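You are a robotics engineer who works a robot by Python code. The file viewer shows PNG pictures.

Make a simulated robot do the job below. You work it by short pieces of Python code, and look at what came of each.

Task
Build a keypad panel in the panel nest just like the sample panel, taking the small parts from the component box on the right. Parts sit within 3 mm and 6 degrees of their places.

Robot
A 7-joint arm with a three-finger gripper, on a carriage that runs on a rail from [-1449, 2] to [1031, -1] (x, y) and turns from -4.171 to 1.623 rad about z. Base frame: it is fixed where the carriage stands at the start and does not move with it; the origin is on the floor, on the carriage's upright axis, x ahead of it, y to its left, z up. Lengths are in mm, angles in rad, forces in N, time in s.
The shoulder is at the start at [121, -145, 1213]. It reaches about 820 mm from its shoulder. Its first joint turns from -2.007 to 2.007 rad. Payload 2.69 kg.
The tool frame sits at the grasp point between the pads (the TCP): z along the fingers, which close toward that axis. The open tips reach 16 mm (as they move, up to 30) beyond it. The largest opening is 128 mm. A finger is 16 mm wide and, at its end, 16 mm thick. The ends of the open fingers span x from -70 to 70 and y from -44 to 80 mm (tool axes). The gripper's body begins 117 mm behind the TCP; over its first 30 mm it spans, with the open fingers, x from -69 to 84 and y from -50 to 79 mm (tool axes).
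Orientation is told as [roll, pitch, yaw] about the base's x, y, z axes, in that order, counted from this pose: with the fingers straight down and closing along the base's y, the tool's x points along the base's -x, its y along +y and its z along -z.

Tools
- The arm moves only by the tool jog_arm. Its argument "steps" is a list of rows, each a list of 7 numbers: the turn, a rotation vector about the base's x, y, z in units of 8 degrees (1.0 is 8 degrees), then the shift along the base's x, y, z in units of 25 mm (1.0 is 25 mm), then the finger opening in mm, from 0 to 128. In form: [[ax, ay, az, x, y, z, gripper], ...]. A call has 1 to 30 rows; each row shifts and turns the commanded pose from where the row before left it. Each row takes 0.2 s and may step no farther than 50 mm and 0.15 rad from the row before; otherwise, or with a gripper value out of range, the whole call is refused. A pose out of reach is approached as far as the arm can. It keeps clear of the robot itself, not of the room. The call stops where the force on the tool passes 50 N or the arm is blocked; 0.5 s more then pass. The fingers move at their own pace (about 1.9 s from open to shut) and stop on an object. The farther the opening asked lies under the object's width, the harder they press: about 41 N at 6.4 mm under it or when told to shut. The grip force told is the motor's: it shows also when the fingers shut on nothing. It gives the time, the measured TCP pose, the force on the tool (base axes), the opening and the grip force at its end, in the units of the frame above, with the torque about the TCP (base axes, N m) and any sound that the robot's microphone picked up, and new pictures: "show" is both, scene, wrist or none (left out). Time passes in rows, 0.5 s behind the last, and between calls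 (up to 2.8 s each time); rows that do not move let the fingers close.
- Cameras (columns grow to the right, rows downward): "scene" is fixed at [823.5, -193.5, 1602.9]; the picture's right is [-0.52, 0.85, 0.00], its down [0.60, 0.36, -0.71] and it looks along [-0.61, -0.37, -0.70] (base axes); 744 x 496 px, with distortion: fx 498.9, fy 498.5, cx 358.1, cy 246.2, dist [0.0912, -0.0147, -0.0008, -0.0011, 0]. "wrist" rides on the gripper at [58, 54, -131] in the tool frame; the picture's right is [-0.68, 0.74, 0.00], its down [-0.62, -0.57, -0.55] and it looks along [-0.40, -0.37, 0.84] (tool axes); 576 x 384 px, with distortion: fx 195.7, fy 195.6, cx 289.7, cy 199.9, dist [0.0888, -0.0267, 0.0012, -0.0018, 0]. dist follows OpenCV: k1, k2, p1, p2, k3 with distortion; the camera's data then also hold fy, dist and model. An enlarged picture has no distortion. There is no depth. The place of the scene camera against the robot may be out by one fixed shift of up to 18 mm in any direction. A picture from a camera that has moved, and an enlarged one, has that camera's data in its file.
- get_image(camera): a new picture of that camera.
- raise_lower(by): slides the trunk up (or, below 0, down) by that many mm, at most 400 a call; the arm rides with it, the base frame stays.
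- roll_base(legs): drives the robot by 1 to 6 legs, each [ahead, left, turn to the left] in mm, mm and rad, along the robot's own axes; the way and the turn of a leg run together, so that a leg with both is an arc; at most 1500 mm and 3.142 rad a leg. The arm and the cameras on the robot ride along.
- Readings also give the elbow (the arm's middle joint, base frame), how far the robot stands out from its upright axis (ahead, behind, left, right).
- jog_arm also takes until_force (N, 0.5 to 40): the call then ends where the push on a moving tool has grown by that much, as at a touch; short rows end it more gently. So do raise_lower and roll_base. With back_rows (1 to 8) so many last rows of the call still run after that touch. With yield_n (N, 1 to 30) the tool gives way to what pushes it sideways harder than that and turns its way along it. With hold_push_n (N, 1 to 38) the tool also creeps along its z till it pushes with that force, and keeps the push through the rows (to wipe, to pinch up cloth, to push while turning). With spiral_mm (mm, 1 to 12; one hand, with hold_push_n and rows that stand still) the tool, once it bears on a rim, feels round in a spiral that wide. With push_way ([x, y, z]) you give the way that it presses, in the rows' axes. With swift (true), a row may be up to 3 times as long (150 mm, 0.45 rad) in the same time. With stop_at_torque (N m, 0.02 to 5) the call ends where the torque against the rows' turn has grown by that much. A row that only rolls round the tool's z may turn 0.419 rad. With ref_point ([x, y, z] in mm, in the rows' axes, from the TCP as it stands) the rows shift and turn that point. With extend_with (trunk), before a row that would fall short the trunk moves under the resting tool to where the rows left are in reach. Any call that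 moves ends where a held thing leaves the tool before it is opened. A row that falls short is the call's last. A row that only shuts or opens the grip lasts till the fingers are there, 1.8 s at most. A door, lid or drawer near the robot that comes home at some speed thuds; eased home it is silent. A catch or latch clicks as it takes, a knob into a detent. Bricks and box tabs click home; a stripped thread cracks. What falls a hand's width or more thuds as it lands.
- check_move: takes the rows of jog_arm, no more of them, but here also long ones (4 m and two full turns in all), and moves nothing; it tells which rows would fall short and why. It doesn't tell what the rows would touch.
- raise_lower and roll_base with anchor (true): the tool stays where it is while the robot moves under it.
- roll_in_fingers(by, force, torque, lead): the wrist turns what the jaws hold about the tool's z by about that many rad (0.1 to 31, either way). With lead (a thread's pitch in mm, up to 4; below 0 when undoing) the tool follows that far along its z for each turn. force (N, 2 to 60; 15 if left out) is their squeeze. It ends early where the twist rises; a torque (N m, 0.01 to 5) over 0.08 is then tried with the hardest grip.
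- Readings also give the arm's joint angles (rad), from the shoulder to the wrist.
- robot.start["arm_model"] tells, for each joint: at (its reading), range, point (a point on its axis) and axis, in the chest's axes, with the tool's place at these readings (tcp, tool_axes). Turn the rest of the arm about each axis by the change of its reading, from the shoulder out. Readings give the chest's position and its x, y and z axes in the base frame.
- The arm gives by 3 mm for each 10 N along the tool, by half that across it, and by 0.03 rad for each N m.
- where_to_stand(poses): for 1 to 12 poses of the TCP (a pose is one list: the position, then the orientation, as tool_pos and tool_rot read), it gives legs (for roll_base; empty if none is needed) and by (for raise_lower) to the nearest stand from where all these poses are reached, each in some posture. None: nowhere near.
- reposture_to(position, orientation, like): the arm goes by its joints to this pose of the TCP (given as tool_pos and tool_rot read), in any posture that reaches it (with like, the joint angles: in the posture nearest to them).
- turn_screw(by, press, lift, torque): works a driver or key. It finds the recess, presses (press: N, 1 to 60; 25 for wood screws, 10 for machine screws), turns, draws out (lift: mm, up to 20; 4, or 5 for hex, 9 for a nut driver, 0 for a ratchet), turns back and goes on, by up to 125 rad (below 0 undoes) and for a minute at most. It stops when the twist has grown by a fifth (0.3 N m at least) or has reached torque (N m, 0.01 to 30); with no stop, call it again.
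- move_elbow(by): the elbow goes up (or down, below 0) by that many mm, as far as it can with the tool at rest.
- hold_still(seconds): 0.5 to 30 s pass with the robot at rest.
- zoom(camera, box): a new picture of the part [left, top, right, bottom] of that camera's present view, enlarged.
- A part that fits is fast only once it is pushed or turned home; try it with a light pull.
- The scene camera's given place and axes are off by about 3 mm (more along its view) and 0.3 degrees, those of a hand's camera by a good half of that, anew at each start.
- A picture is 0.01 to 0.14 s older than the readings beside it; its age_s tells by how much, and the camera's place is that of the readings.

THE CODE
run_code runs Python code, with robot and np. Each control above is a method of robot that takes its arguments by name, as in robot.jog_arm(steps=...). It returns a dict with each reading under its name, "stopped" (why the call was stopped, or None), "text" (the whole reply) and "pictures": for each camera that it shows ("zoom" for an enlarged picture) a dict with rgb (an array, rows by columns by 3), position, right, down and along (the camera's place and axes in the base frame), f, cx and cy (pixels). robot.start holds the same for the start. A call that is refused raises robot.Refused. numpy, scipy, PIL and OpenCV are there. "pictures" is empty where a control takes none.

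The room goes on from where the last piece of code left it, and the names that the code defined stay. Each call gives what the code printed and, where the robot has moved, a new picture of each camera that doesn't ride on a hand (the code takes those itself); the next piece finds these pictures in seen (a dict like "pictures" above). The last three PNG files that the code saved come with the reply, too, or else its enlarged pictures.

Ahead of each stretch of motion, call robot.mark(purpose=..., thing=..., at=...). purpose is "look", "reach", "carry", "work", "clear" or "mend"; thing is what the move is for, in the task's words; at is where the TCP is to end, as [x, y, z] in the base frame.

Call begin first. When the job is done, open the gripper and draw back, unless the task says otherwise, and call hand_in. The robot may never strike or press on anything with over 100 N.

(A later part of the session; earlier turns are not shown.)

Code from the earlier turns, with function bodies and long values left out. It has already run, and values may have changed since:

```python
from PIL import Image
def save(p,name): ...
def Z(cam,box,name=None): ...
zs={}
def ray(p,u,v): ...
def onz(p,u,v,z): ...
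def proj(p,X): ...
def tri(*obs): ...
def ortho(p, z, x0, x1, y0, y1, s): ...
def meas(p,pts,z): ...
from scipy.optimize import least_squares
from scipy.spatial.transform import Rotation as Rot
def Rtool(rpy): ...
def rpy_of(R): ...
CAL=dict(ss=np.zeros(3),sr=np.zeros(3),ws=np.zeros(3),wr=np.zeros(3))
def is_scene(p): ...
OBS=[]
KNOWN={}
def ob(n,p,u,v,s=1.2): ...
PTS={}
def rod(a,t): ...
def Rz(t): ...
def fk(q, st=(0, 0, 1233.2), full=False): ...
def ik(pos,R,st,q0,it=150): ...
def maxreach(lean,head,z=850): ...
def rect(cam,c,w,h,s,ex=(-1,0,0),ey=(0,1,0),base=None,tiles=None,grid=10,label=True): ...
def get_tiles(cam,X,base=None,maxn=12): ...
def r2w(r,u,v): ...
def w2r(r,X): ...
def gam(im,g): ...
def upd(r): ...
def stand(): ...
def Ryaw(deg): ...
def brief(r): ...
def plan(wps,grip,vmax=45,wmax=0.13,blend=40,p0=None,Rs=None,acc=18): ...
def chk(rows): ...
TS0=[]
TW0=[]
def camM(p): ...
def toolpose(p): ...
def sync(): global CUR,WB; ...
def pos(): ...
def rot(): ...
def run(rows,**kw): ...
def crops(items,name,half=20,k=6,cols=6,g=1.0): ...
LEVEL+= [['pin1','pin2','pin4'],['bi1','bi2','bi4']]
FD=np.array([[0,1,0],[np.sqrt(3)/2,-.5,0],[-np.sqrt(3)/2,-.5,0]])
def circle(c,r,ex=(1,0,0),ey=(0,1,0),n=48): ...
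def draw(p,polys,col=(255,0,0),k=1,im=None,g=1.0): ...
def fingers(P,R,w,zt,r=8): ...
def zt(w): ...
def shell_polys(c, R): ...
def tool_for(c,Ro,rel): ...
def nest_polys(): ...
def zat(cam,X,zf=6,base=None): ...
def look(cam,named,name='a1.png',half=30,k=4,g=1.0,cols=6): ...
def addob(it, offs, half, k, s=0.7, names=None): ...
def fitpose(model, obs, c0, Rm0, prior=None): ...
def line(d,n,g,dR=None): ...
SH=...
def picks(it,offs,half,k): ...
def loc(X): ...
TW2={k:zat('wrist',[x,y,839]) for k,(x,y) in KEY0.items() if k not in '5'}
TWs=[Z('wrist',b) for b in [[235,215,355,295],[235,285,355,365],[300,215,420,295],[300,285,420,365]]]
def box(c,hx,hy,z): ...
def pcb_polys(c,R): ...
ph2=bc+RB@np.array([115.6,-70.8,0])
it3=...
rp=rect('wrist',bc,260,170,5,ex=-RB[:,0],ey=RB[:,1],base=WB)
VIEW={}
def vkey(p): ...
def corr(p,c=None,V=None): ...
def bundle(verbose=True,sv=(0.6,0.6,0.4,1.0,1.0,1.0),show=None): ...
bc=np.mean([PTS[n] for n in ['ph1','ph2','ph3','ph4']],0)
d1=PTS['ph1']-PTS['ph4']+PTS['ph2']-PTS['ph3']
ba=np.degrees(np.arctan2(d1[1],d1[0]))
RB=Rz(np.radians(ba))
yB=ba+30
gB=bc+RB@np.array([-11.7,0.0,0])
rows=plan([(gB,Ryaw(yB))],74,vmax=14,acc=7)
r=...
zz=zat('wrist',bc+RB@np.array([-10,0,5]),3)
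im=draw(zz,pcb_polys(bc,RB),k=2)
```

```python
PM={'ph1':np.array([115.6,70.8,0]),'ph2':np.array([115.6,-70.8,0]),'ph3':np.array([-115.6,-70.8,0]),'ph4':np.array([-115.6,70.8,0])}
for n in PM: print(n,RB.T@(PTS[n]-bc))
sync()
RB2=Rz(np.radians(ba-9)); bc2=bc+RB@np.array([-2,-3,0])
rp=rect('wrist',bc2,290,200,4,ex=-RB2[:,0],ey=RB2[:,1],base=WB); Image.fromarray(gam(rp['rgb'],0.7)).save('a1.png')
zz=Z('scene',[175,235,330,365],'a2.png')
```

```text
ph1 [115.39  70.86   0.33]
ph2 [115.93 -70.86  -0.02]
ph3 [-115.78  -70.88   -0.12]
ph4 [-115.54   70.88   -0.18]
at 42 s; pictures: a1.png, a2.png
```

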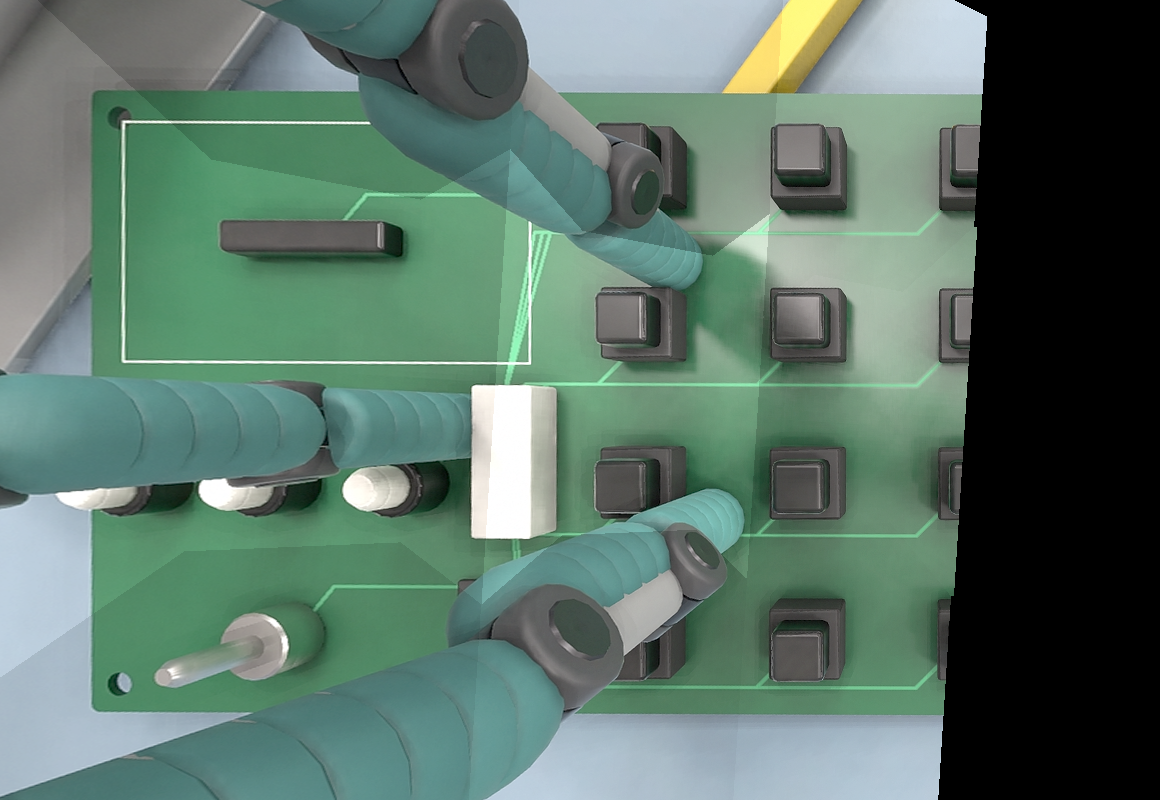

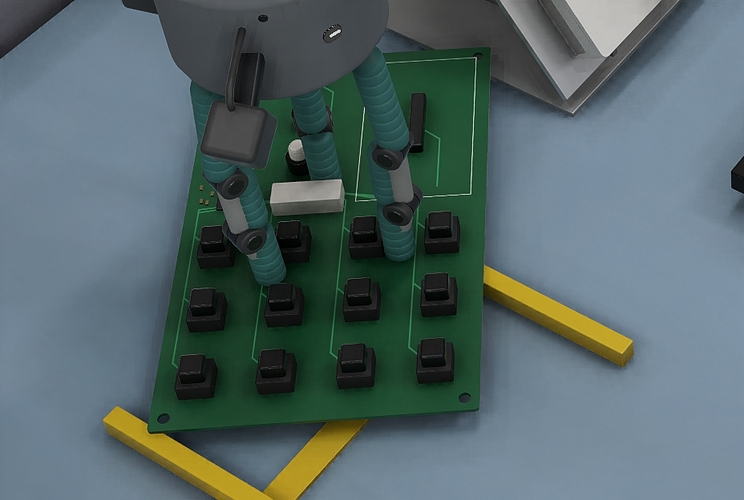

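```python
o=[('ph3',zz,464,398),('ph4',zz,164,418),('ph2',zz,477,55)]
def tile_for(tiles,X):
    best=None
    for t in tiles:
        u,v=proj(corr(t),X)[0]; H,W=t['rgb'].shape[:2]; m=min(u,v,W-u,H-v)
        if best is None or m>best[0]: best=(m,t,u,v)
    return best[1:]
o+=[(n,)+tile_for(rp['tiles'],r2w(rp,u,v)) for n,u,v in [('ph1',120,683),('ph2',119.5,117.5)]]
bc3,RB3=fitpose(PM,o,bc2,RB2)
P,R=CUR; pb_t=(R.T@(bc3-P),R.T@RB3); print(pb_t[0])
PIN=np.mean([PTS['np2'],PTS['np3']],0)+[0,-70.8,0]; print('pins centre',PIN)
Pt,Rt=tool_for(PIN+[0,0,12],np.eye(3),pb_t); print(Pt,np.degrees(rpy_of(Rt)))
def sample_clear(X):
    X=np.atleast_2d(X); yf=np.where(X[:,2]<885,-658,-658-(X[:,2]-885)*0.674)
    dx=np.maximum(-38-X[:,0],X[:,0]-266); dy=(X[:,1]-yf)*0.83; dz=X[:,2]-1025
    return np.max([dx,dy,dz],0)
def simrows(rows,P=None,R=None):
    P=pos() if P is None else P.copy(); R=rot() if R is None else R; out=[]
    for r_ in rows:
        P=P+np.array(r_[3:6])*25; R=Rot.from_rotvec(np.array(r_[:3])*np.radians(8)).as_matrix()@R; out.append((P,R))
    return out
y0=np.degrees(rpy_of(R)[2]); y1=np.degrees(rpy_of(Rt)[2])
wp=[(P+[3,3,22],None),([445,-655,925],Ryaw(y0+15)),([440,-540,950],Ryaw(y0+75)),([425,Pt[1],950],Rt)]
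rowsB=plan(wp,54,vmax=32,wmax=0.13,blend=[15,50,50],acc=8)
edge=np.vstack([np.linspace(a,b,12) for a,b in zip(box((0,0),123,78,0)[:-1],box((0,0),123,78,0)[1:])])
print([round(float(sample_clear(p+(edge@pb_t[1].T+pb_t[0])@r_.T).min())) for p,r_ in simrows(rowsB)])
print([p[2].round() for p,r_ in simrows(rowsB)])
chk(rowsB)
```

```text
fit [ 393.96 -732.1   834.24] [  -0.28    0.16 -144.01] res [ 0.3 -0.6 -0.5  0.8  1.3  1.8 -0.   0.3  0.6  0.8]
[-7.69 -6.55 29.61]
pins centre [ 110.65 -457.89  867.28]
[ 100.4  -457.77  908.83] [-0.02 -0.37 39.14]
[-17, -14, -5, 11, 26, 37, 48, 60, 73, 88, 97, 97, 98, 100, 104, 108, 109, 109, 110, 113, 118, 119, 120, 121, 121]
[np.float64(869.0), np.float64(882.0), np.float64(894.0), np.float64(907.0), np.float64(920.0), np.float64(926.0), np.float64(930.0), np.float64(933.0), np.float64(936.0), np.float64(939.0), np.float64(942.0), np.float64(945.0), np.float64(947.0), np.float64(948.0), np.float64(949.0), np.float64(949.0), np.float64(950.0), np.float64(950.0), np.float64(950.0), np.float64(950.0), np.float64(950.0), np.float64(950.0), np.float64(950.0), np.float64(950.0), np.float64(950.0)]
25 rows: every row is in reach
at 42 s; pictures: scene
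```

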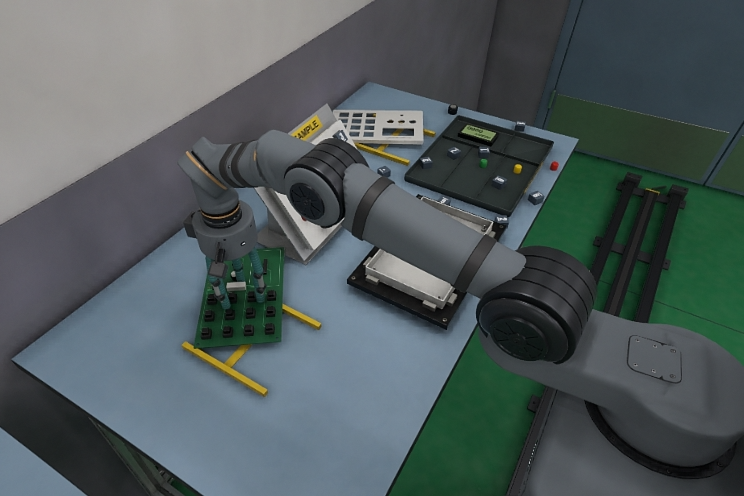

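```python
robot.mark(purpose='carry',thing='circuit board onto the shell pins',at=[100.4,-457.8,888.0])
r=run(plan([(pos()+[0,0,12],None),(pos()+[28,12,34],None)],54,vmax=16,acc=6,blend=10))
P,R=CUR; c=P+R@pb_t[0]; Rb=R@pb_t[1]
Image.fromarray(draw(WB,pcb_polys(c,Rb),k=2)).save('a1.png')
zz=Z('scene',[160,235,330,380]); Image.fromarray(draw(zz,pcb_polys(c,Rb),k=1)).save('a2.png')
```

```text
t 43.5 stop None pos [429.3, -715.3, 897.9] rot [  -0.06    0.   -104.74] F [0.1, -0.1, -2.0] T [0.02, -0.03, -0.01] w 60.0 g 38.1 
 q [-0.164, 0.164, 1.127, 0.894, -0.372, 1.319, -0.108] base [402.4, -2.1, -1.566] chest 1157.0
 >> joints allow a turn about the tool's z of: [3.316, -2.967]
 true [ 429.65 -715.87  896.23] [   0.03   -0.05 -104.71]
at 44 s; pictures: scene, a1.png, a2.png
```

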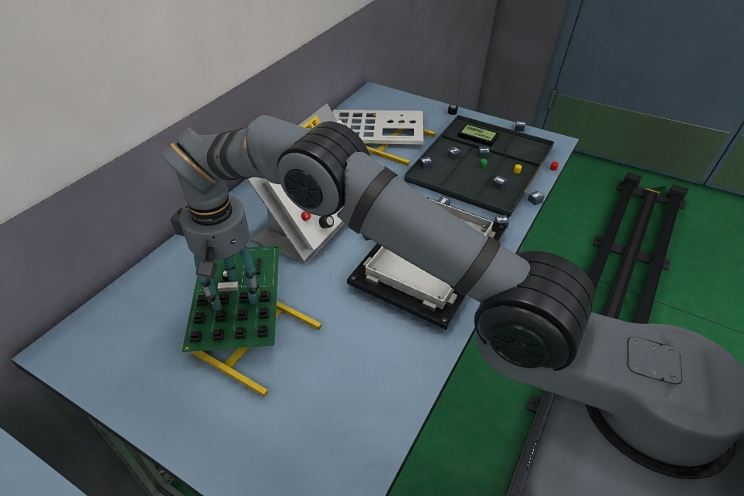

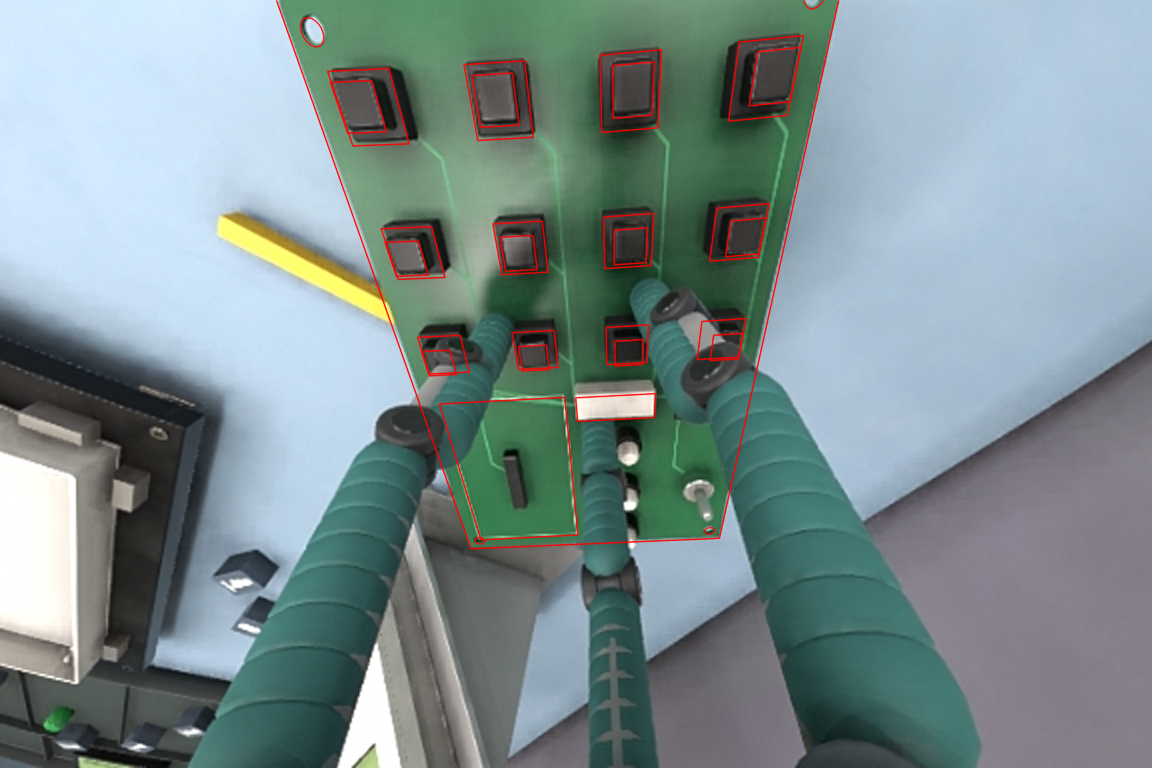

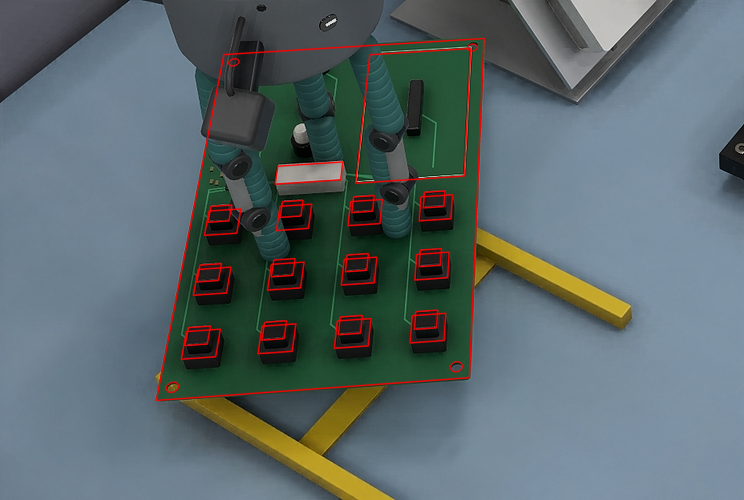

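```python
wp=[([445,-640,930],Ryaw(y0+20)),([440,-540,945],Ryaw(y0+78)),([425,Pt[1],940],Rt)]
rowsB=plan(wp,54,vmax=32,wmax=0.13,blend=50,acc=8)
print([round(float(sample_clear(p+(edge@pb_t[1].T+pb_t[0])@r_.T).min())) for p,r_ in simrows(rowsB)])
r=run(rowsB)
if not r['stopped']:
    r=upd(robot.roll_base(legs=[[0,float(Pt[0]-pos()[0]),0]])); brief(r); sync(); print(pos(),np.degrees(rpy_of(rot())))
P,R=CUR; c=P+R@pb_t[0]; Rb=R@pb_t[1]
Image.fromarray(draw(WB,pcb_polys(c,Rb)+nest_polys(),k=2)).save('a1.png')
```

```text
[11, 15, 21, 31, 41, 51, 64, 77, 92, 97, 98, 99, 101, 104, 104, 103, 104, 108, 113, 113, 114, 115, 115, 116]
t 48.6 stop None pos [426.4, -458.0, 940.9] rot [-0.11 -0.52 38.9 ] F [-0.8, -0.6, -1.9] T [-0.01, 0.0, 0.02] w 60.0 g 38.2 
 q [-0.009, -0.073, 0.29, 2.436, -0.105, 0.485, -2.304] base [402.4, -2.1, -1.566] chest 1156.5
 >> joints allow a turn about the tool's z of: [5.76, -0.873]
 true [ 425.63 -457.76  942.31] [-0.07 -0.52 38.97]
t 51.3 stop None pos [93.9, -457.8, 940.4] rot [-0.06 -0.46 38.39] F [-0.3, 0.6, -1.7] T [-0.03, 0.05, 0.0] w 58.3 g 25.2 
 q [-0.009, -0.073, 0.291, 2.433, -0.103, 0.487, -2.304] base [71.7, -1.9, -1.569] chest 1155.1
[  93.86 -458.84  942.09] [-0.21 -0.57 38.4 ]
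at 51 s; pictures: scene, a1.png
```

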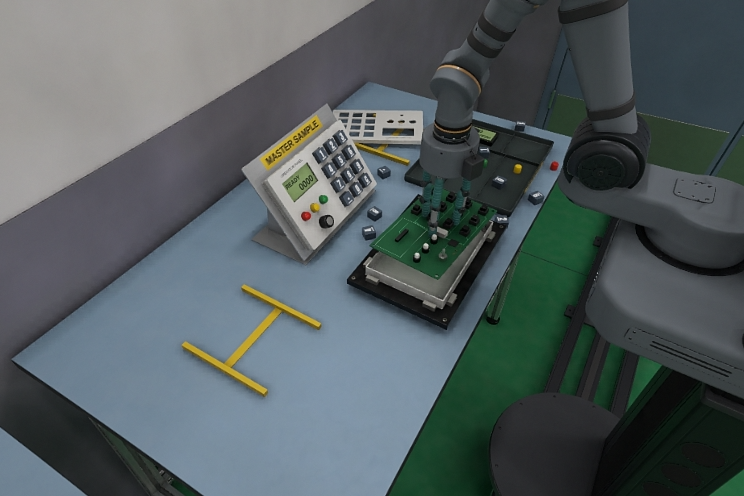

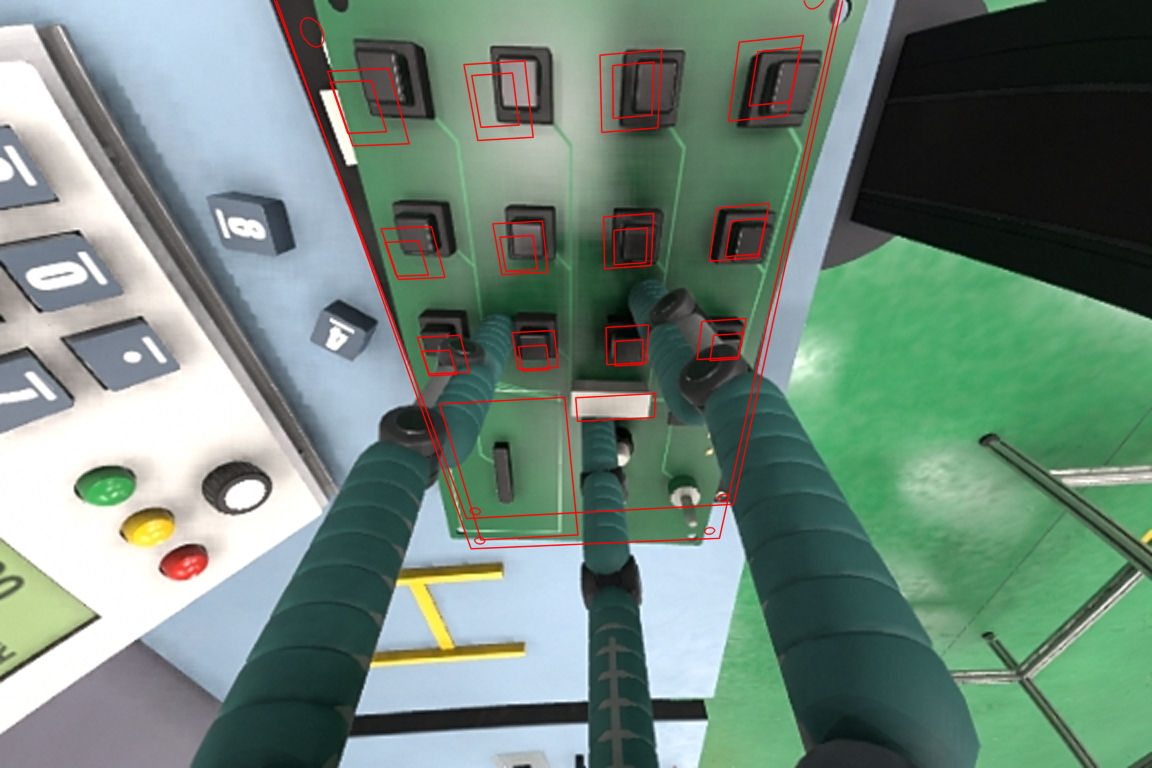

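```python
Rb2=Rz(np.radians(-5.5))@Rb; c2=c+[0,0,0]
it2=look('scene',[(n,c2+Rb2@PM[n]) for n in ['ph1','ph2','ph4']],'a2.png',half=50,k=3,g=0.7)
it3=look('wrist',[(n,c2+Rb2@PM[n]) for n in ['ph1','ph2','ph4']],'a3.png',half=100,k=2,g=0.7)
zz=zat('scene',c2+Rb2@np.array([20,0,0]),6); save(zz,'a1.png')
```

```text
at 51 s; pictures: a2.png, a3.png, a1.png
```

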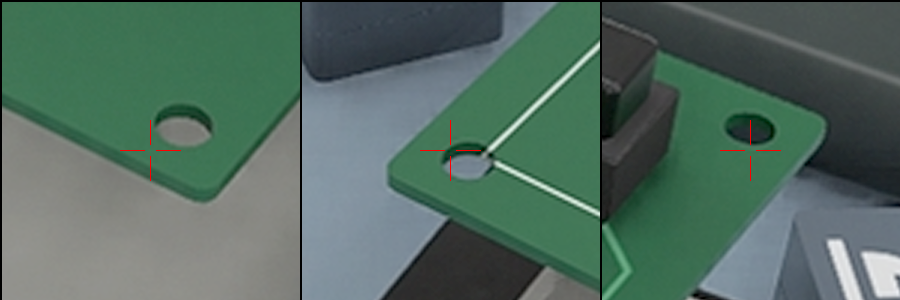

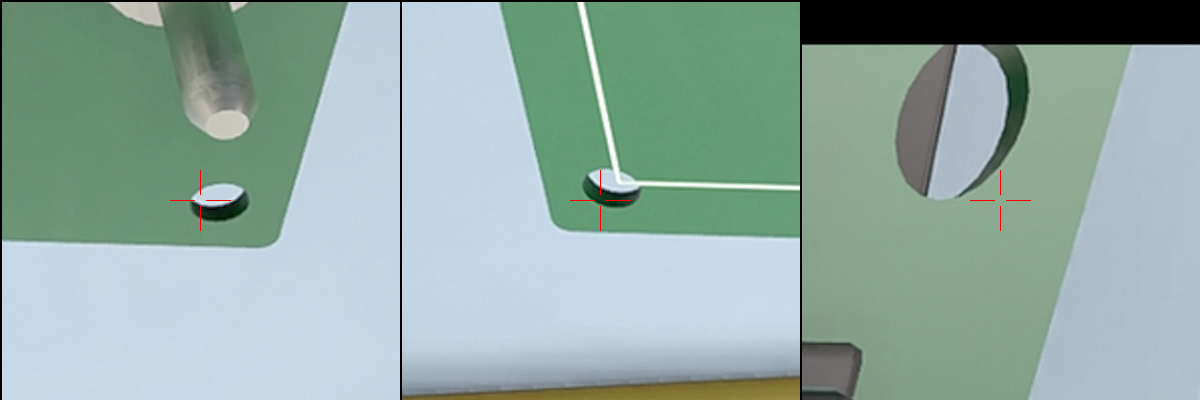

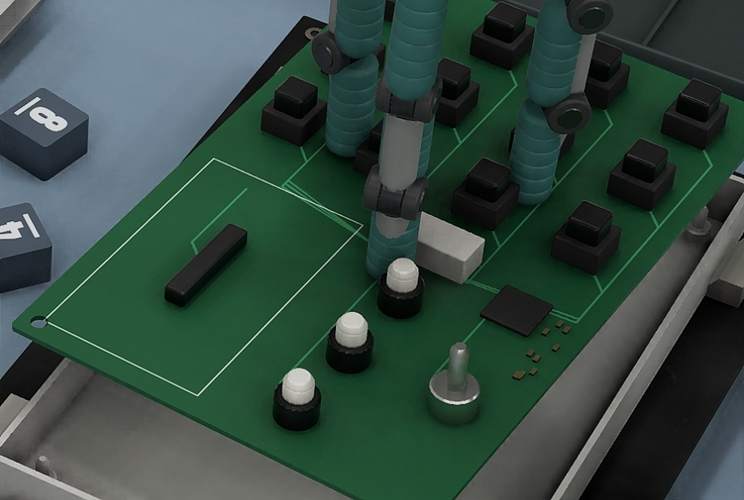

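```python
o=picks(it2,[(183,124),(468,160),(750,129)],50,3)+picks(it3,[(219,202),(612,188),(962,119)],100,2)
c3,Rb3=fitpose(PM,o,c2,Rb2)
P,R=CUR; pb_t=(R.T@(c3-P),R.T@Rb3)
for d in FD: print(Rb3.T@(P+R@(d*(58.3/2+8)+[0,0,27.6])-c3))
# pins, seen from the scene camera, and the boss height
it4=look('scene',[(n,PIN+SH[n]*[1,1,0]) for n in ['p3','p4','p2']],'a2.png',half=40,k=4)
```

```text
fit [ 102.39 -459.56  911.7 ] [ 1.33 -1.03 -5.34] res [-1.9 -0.5 -1.9 -0.7 -3.1  1.5  1.5 -0.5  0.7 -0.2  0.8 -0.3]
[-33.92  26.95   2.64]
[-18.64 -35.55   3.7 ]
[27.85  8.92  2.47]
at 51 s; pictures: a2.png
```

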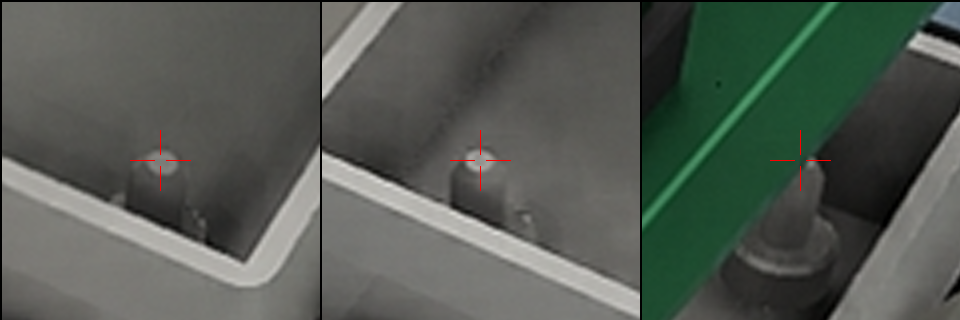

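```python
Pt,Rt=tool_for(PIN+[0,0,14],np.eye(3),pb_t); print(Pt,np.degrees(rpy_of(Rt)))
r=run(plan([(Pt,Rt)],50,vmax=12,wmax=0.04,acc=6)+[[0]*6+[50]]*2)
P,R=CUR; c2=P+R@pb_t[0]; Rb2=R@pb_t[1]
it2=look('scene',[(n,c2+Rb2@PM[n]) for n in ['ph1','ph2','ph4','ph3']],'a2.png',half=50,k=3,g=0.7)
it3=look('wrist',[(n,c2+Rb2@PM[n]) for n in ['ph1','ph2','ph4']],'a3.png',half=100,k=2,g=0.7)
```

```text
[ 102.65 -457.25  911.81] [-0.46  1.1  43.73]
t 52.8 stop None pos [103.2, -457.2, 911.9] rot [-0.57  1.03 43.49] F [0.7, -0.1, -1.3] T [0.02, 0.03, -0.03] w 58.3 g 38.9 
 q [-0.038, -0.08, 0.391, 2.492, -0.108, 0.276, -2.244] base [71.5, -1.9, -1.569] chest 1155.1
 >> mean force: [-0.1, -0.21, -2.22] | joints allow a turn about the tool's z of: [5.76, -0.873]
 true [ 101.15 -457.69  912.23] [-0.67  1.12 43.51]
at 53 s; pictures: scene, a2.png, a3.png
```

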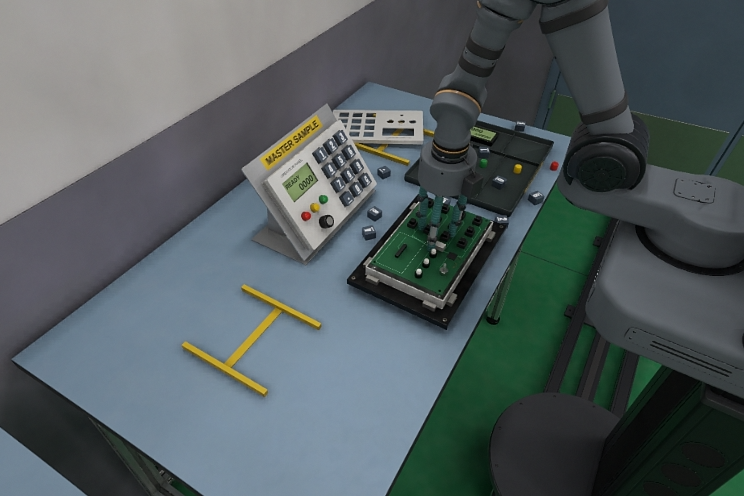

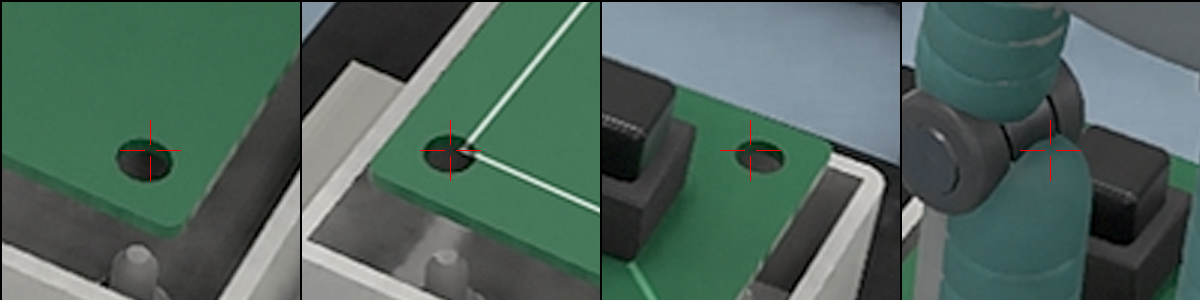

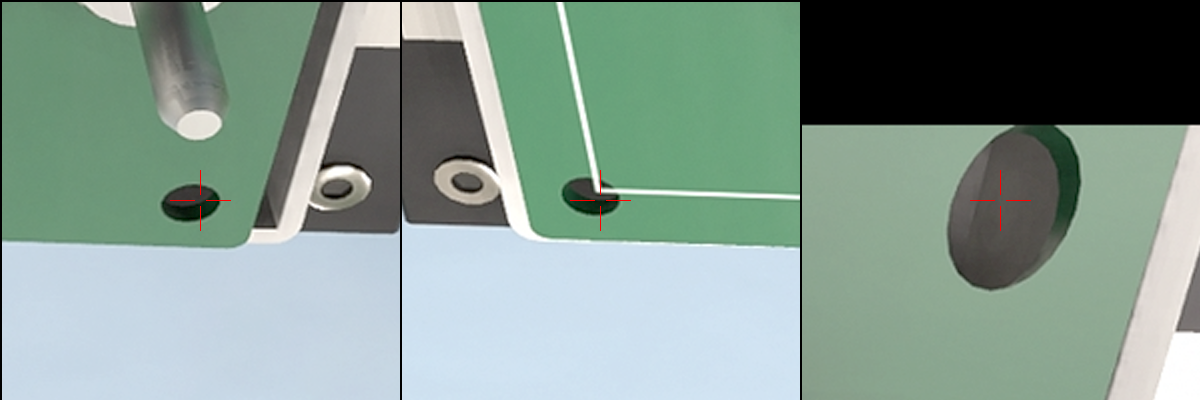

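```python
addob(it3,[(337,187),(468,181),None],100,2,names=['ns3','ns4','x'])
bundle(show=['ns','np'])
PIN=np.mean([PTS['np2'],PTS['np3']],0)+[0,-70.8,0]; print(PIN)
o=picks(it2,[(144,160),(450,153),(760,156),None],50,3)+picks(it3,[(191,202),(591,196),(1014,206)],100,2)
c3,Rb3=fitpose(PM,o,c2,Rb2)
P,R=CUR; pb_t=(R.T@(c3-P),R.T@Rb3)
for n in ['np1','np4']:
    oo=[x for x in OBS if x[0]==n][0]; print(n,onz(corr(oo[1]),oo[2],oo[3],PIN[2]))
```

```text
cal [ 2.12 -6.58 -2.65 -1.67 -2.79  0.31 -1.15 -1.01  2.08 -2.66  0.86 -0.02] 
sd  [1.24 1.62 1.62 1.14 1.48 1.12 0.56 0.86 0.98 1.35 1.11 1.34] cost 12.505729968579276
view (np.float64(-85.4), np.float64(-372.9), np.float64(1267.5)) [-0.45 -0.16  0.13 -0.32  0.29 -0.19]
view (np.float64(432.0), np.float64(-302.0), np.float64(1050.7)) [ 0.05 -0.31  0.22 -0.33 -0.18 -0.18]
view (np.float64(54.6), np.float64(-323.8), np.float64(1034.5)) [ 0.25 -0.07 -0.28  0.34 -0.26 -0.08]
view (np.float64(128.5), np.float64(-393.8), np.float64(1170.4)) [ 0.65  0.05 -0.06 -0.06 -0.26  2.77]
view (np.float64(469.0), np.float64(-682.4), np.float64(1027.4)) [-0.15  0.31  0.    0.13  0.27 -0.6 ]
view (np.float64(22.9), np.float64(-456.0), np.float64(1043.7)) [-0.11  0.19 -0.12  0.2   0.24  0.06]
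np2 [  -5.08 -387.04  867.31] [[0.2, 0.2], [0.0, 0.1]]
np3 [ 226.62 -387.17  867.29] [[-0.2, -0.1], [-0.0, -0.1]]
ns1 [ -39.58 -558.6   851.38] [[-0.3, -0.7], [-0.4, -0.2], [0.1, -0.1]]
ns2 [ -39.46 -358.67  851.33] [[0.5, -0.4], [0.1, -0.1], [0.1, 0.0]]
ns3 [ 260.14 -358.62  851.33] [[0.3, 0.2], [0.2, -0.1], [-0.1, 0.1], [-0.0, 0.0]]
ns4 [ 260.34 -558.76  851.3 ] [[-2.0, -0.4], [-0.1, -0.1], [-0.1, 0.0], [0.1, -0.1]]
[ 110.77 -457.91  867.3 ]
fit [ 109.05 -458.13  881.66] [-0.18  0.08 -0.53] res [ 0.8 -2.4  0.3 -1.6 -0.7 -1.5  0.2 -1.3  0.9 -0.6  0.   1.2]
np1 [  -5.23 -528.86  867.3 ]
np4 [ 226.61 -528.81  867.3 ]
at 53 s; pictures: none, as the robot has not moved
```

```python
Pt,Rt=tool_for(PIN+[0,0,4.0],np.eye(3),pb_t); print(Pt,np.degrees(rpy_of(Rt)))
r=run(plan([(Pt,Rt)],50,vmax=6,wmax=0.03,acc=4),until_force=6)
P,R=CUR; c2=P+R@pb_t[0]; Rb2=R@pb_t[1]; print(c2,np.degrees(Rot.from_matrix(Rb2).as_euler('xyz')))
it2=look('scene',[(n,c2+Rb2@PM[n]) for n in ['ph1','ph2','ph4']],'a2.png',half=30,k=5,g=0.7)
it3=look('wrist',[(n,c2+Rb2@PM[n]) for n in ['ph1','ph2','ph4']],'a3.png',half=66,k=3,g=0.7)
```

```text
[ 102.83 -457.64  901.86] [-0.59  0.94 44.04]
t 53.9 stop None pos [103.8, -455.9, 901.5] rot [-0.57  1.09 44.  ] F [0.9, -0.4, -1.3] T [0.0, 0.02, -0.02] w 58.3 g 39.4 
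 q [-0.044, -0.08, 0.435, 2.499, -0.106, 0.216, -2.224] base [71.5, -1.9, -1.569] chest 1155.1
 >> joints allow a turn about the tool's z of: [5.76, -0.873]
 true [ 102.66 -457.43  901.49] [-0.66  1.05 43.98]
[ 110.59 -457.77  870.92] [-0.13  0.04 -0.06]
at 54 s; pictures: scene, a2.png, a3.png
```

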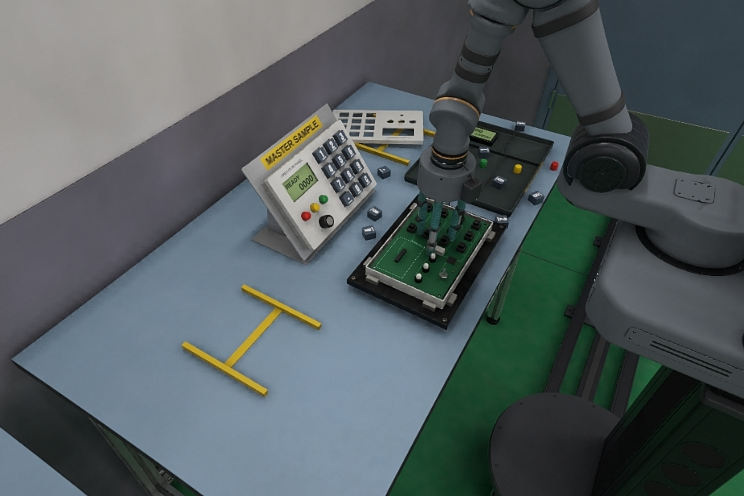

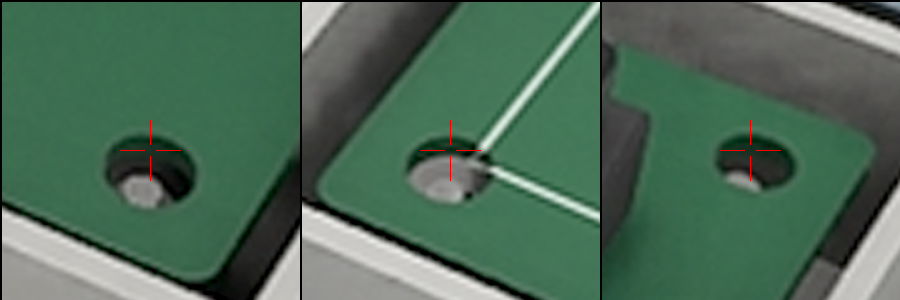

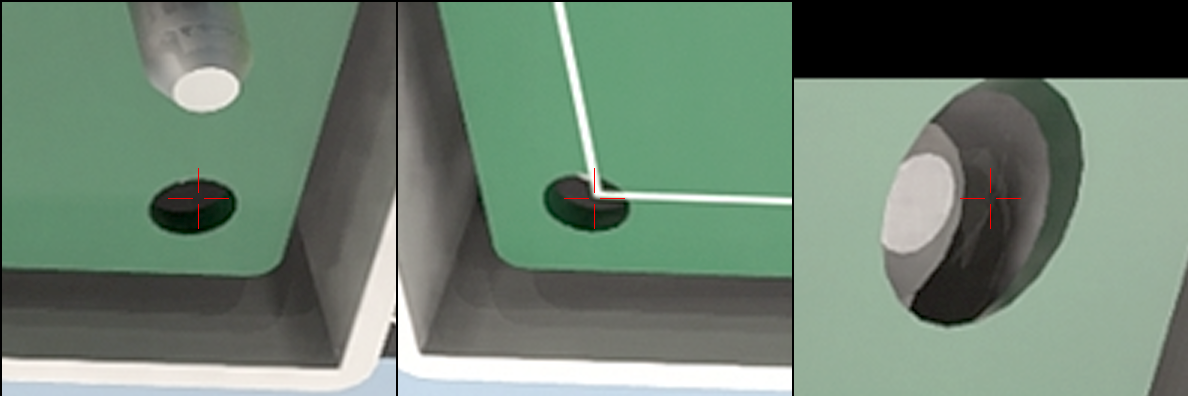

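```python
r=run(line([0,0,-15],5,50),until_force=12)
P,R=CUR; c2=P+R@pb_t[0]; Rb2=R@pb_t[1]; print(c2,np.degrees(Rot.from_matrix(Rb2).as_euler('xyz')))
it3=look('wrist',[(n,c2+Rb2@PM[n]) for n in ['ph1','ph2','ph4']],'a3.png',half=100,k=2,g=0.7)
zz=Z('scene',[350,185,520,320],'a1.png')
```

```text
t 55.7 stop stopped in row 5: the force on the tool changed by as much as was asked; the commanded pose now lies on the row's line, as far along as the tool got pos [104.6, -456.1, 890.2] rot [-0.69  1.09 44.46] F [-0.4, -1.0, 0.2] T [0.0, 0.19, -0.03] w 57.9 g 38.3 
 q [-0.042, -0.08, 0.476, 2.503, -0.096, 0.164, -2.213] base [71.5, -1.9, -1.569] chest 1155.1
 >> joints allow a turn about the tool's z of: [5.76, -0.873] | stopped in row 5: the force on the tool changed by as much as was asked; the commanded pose now lies on the row's line, as far along as the tool got
 true [ 103.12 -457.14  890.67] [-0.71  1.13 44.49]
[ 111.04 -457.47  860.1 ] [-0.22  0.05  0.45]
at 56 s; pictures: scene, a3.png, a1.png
```

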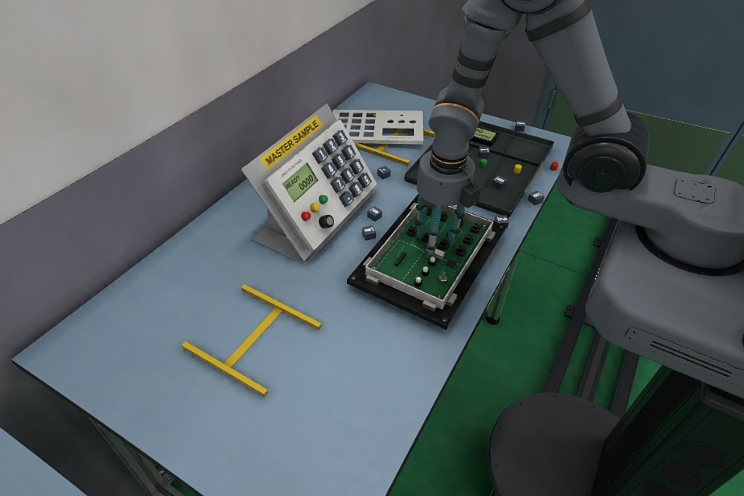

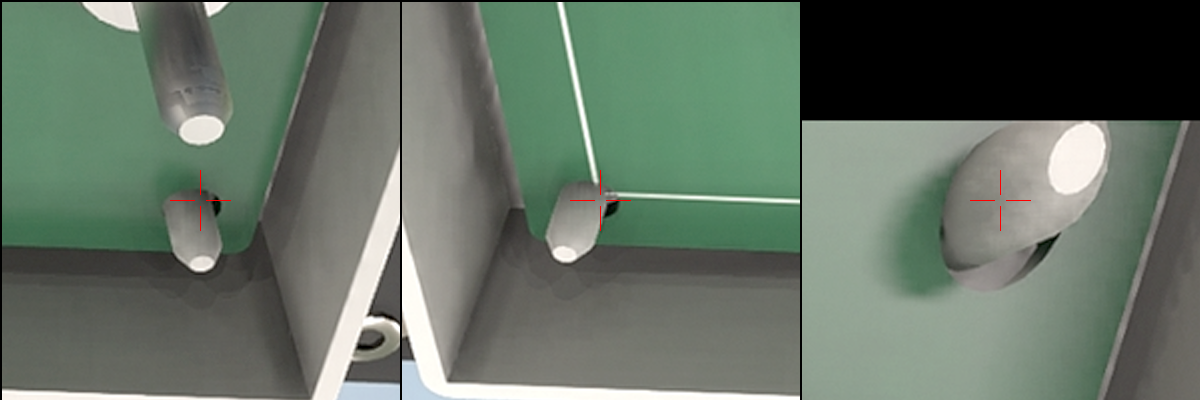

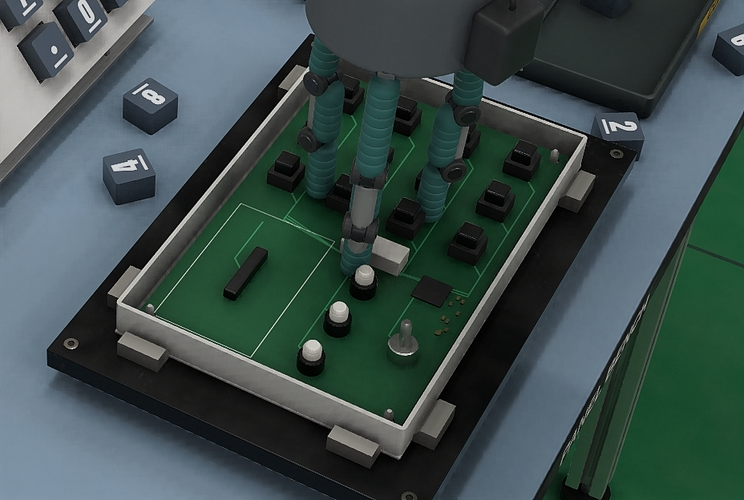

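```python
robot.mark(purpose='work',thing='press the circuit board home',at=[103.0,-457.0,888.0])
r=run(line([0,0,-9],3,50,Rz(np.radians(-0.4))),until_force=22)
P,R=CUR; c2=P+R@pb_t[0]; Rb2=R@pb_t[1]; print(c2,np.degrees(Rot.from_matrix(Rb2).as_euler('xyz')))
```

```text
t 57.0 stop stopped in row 3: the force on the tool changed by as much as was asked; the commanded pose now lies on the row's line, as far along as the tool got pos [102.9, -457.9, 890.6] rot [-0.57  0.86 44.35] F [-0.7, -0.9, -1.2] T [-0.18, 0.11, 0.04] w 57.9 g 38.3 
 q [-0.037, -0.086, 0.478, 2.494, -0.087, 0.176, -2.225] base [71.5, -1.9, -1.569] chest 1154.9
 >> joints allow a turn about the tool's z of: [5.76, -0.873] | stopped in row 3: the force on the tool changed by as much as was asked; the commanded pose now lies on the row's line, as far along as the tool got
 true [ 102.61 -457.56  890.02] [-0.55  0.92 44.34]
[ 110.55 -457.77  859.45] [0.04 0.01 0.29]
at 57 s; pictures: scene
```

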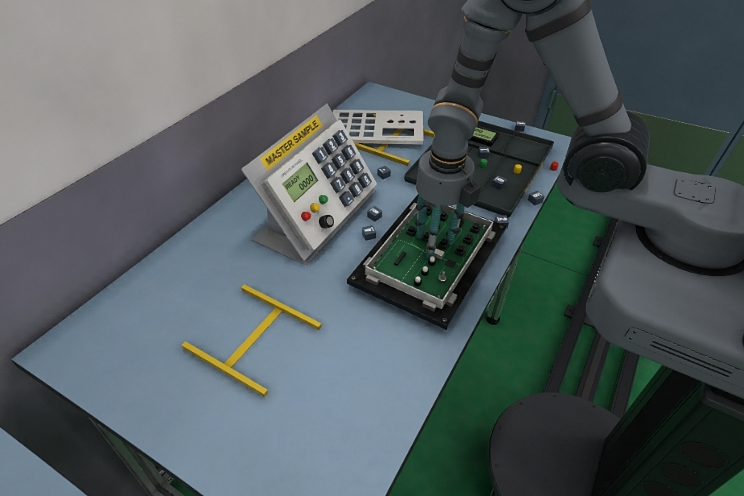

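```python
def multi(c,w,h,s,sets,name,ex=(-1,0,0),ey=(0,1,0),g=0.7,cols=None):
    rs=[rect(None,c,w,h,s,ex=ex,ey=ey,tiles=t) for t in sets]
    ims=[gam(r['rgb'],g).copy() for r in rs]
    for im in ims: im[:,:1]=255
    Image.fromarray(np.hstack(ims)).save(name); return rs
TSd=[zat('scene',[-392,-548,838],5)]
rs=multi([-392,-548,840],120,140,4,[TSd,[TW2['disp']],TW0],'a1.png')
rs2=multi([-213,-423,840],60,60,7,[TS0,[TW2['0']],TW0],'a2.png')
rs3=multi([108,-610,837],60,60,7,[[zs['samp1']],[TW2['4']],TW0],'a3.png')
```

```text
at 57 s; pictures: a1.png, a2.png, a3.png
```

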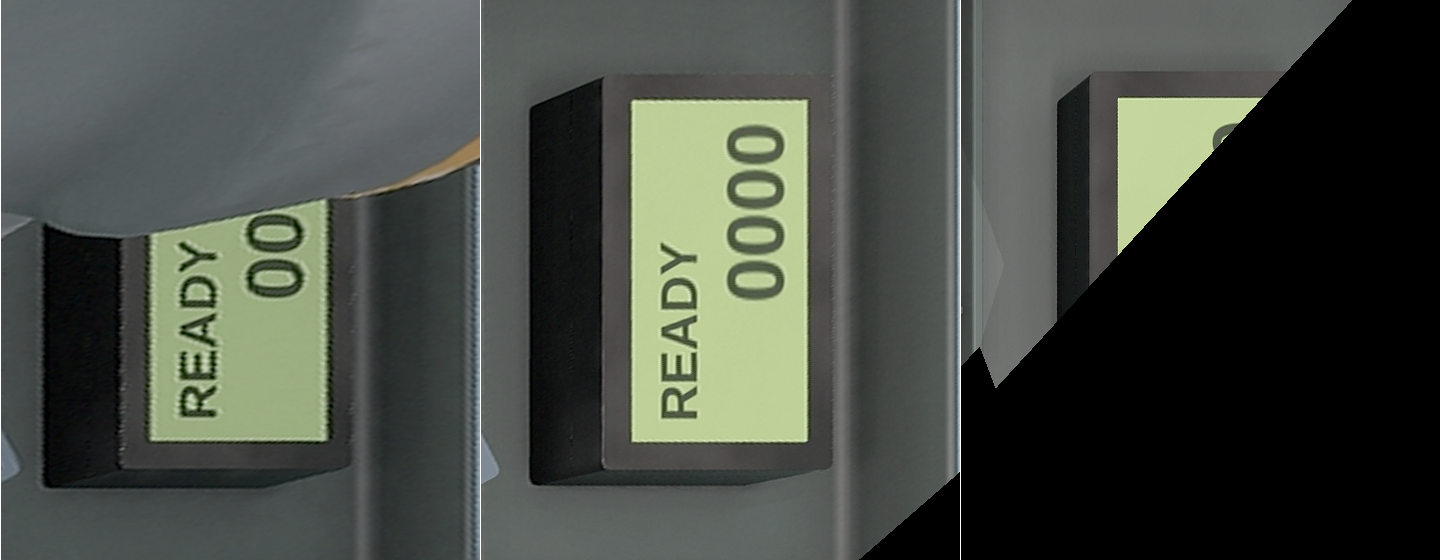

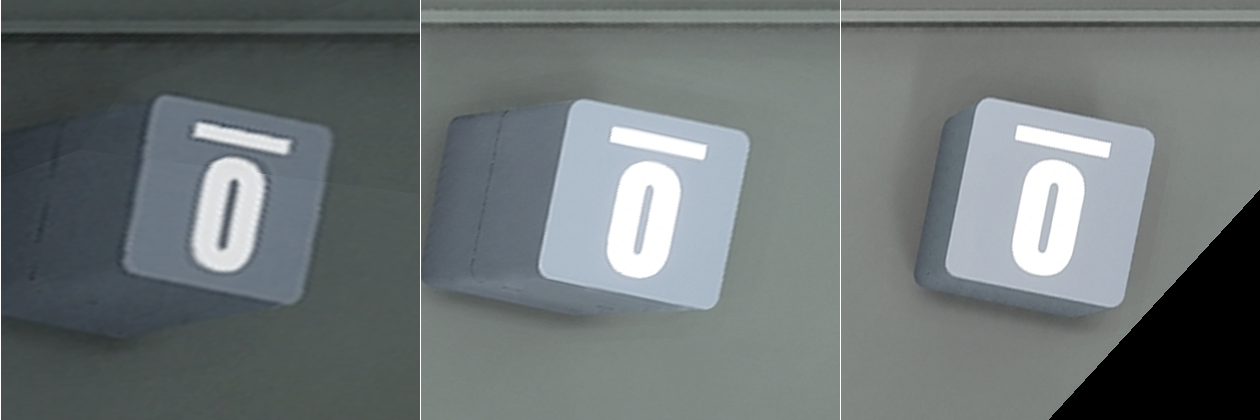

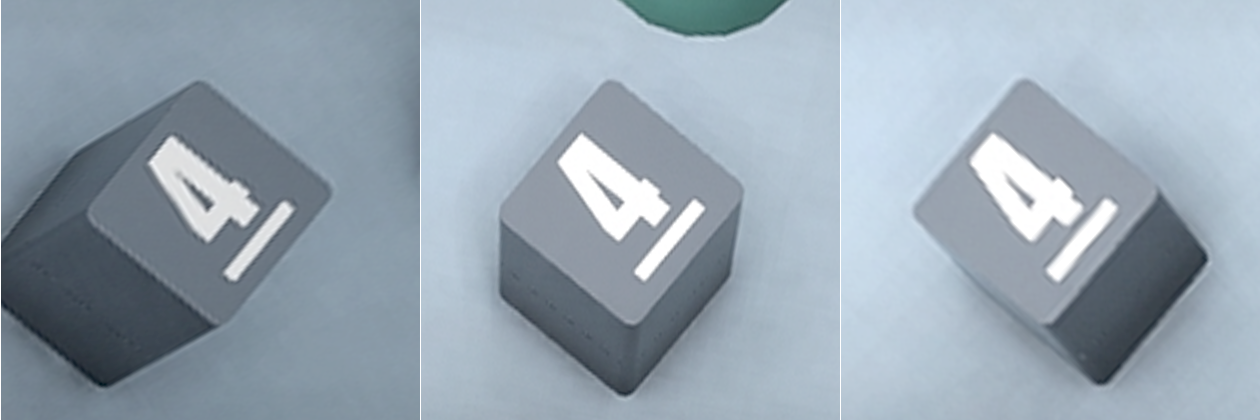

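```python
th=np.radians(55); sd_=np.array([0,np.cos(th),-np.sin(th)]); sn_=np.array([0,np.sin(th),np.cos(th)])
sc_=np.array([110,-715.5,932.0])
TSs=TS0+[zs['samp1'],zs['samp2']]
ra=rect(None,sc_,290,200,4.5,ey=sd_,tiles=TSs); rb_=rect(None,sc_,290,200,4.5,ey=sd_,tiles=TWs)
Image.fromarray(ra['rgb']).save('a1.png'); Image.fromarray(rb_['rgb']).save('a2.png')
```

```text
at 57 s; pictures: a1.png, a2.png
```

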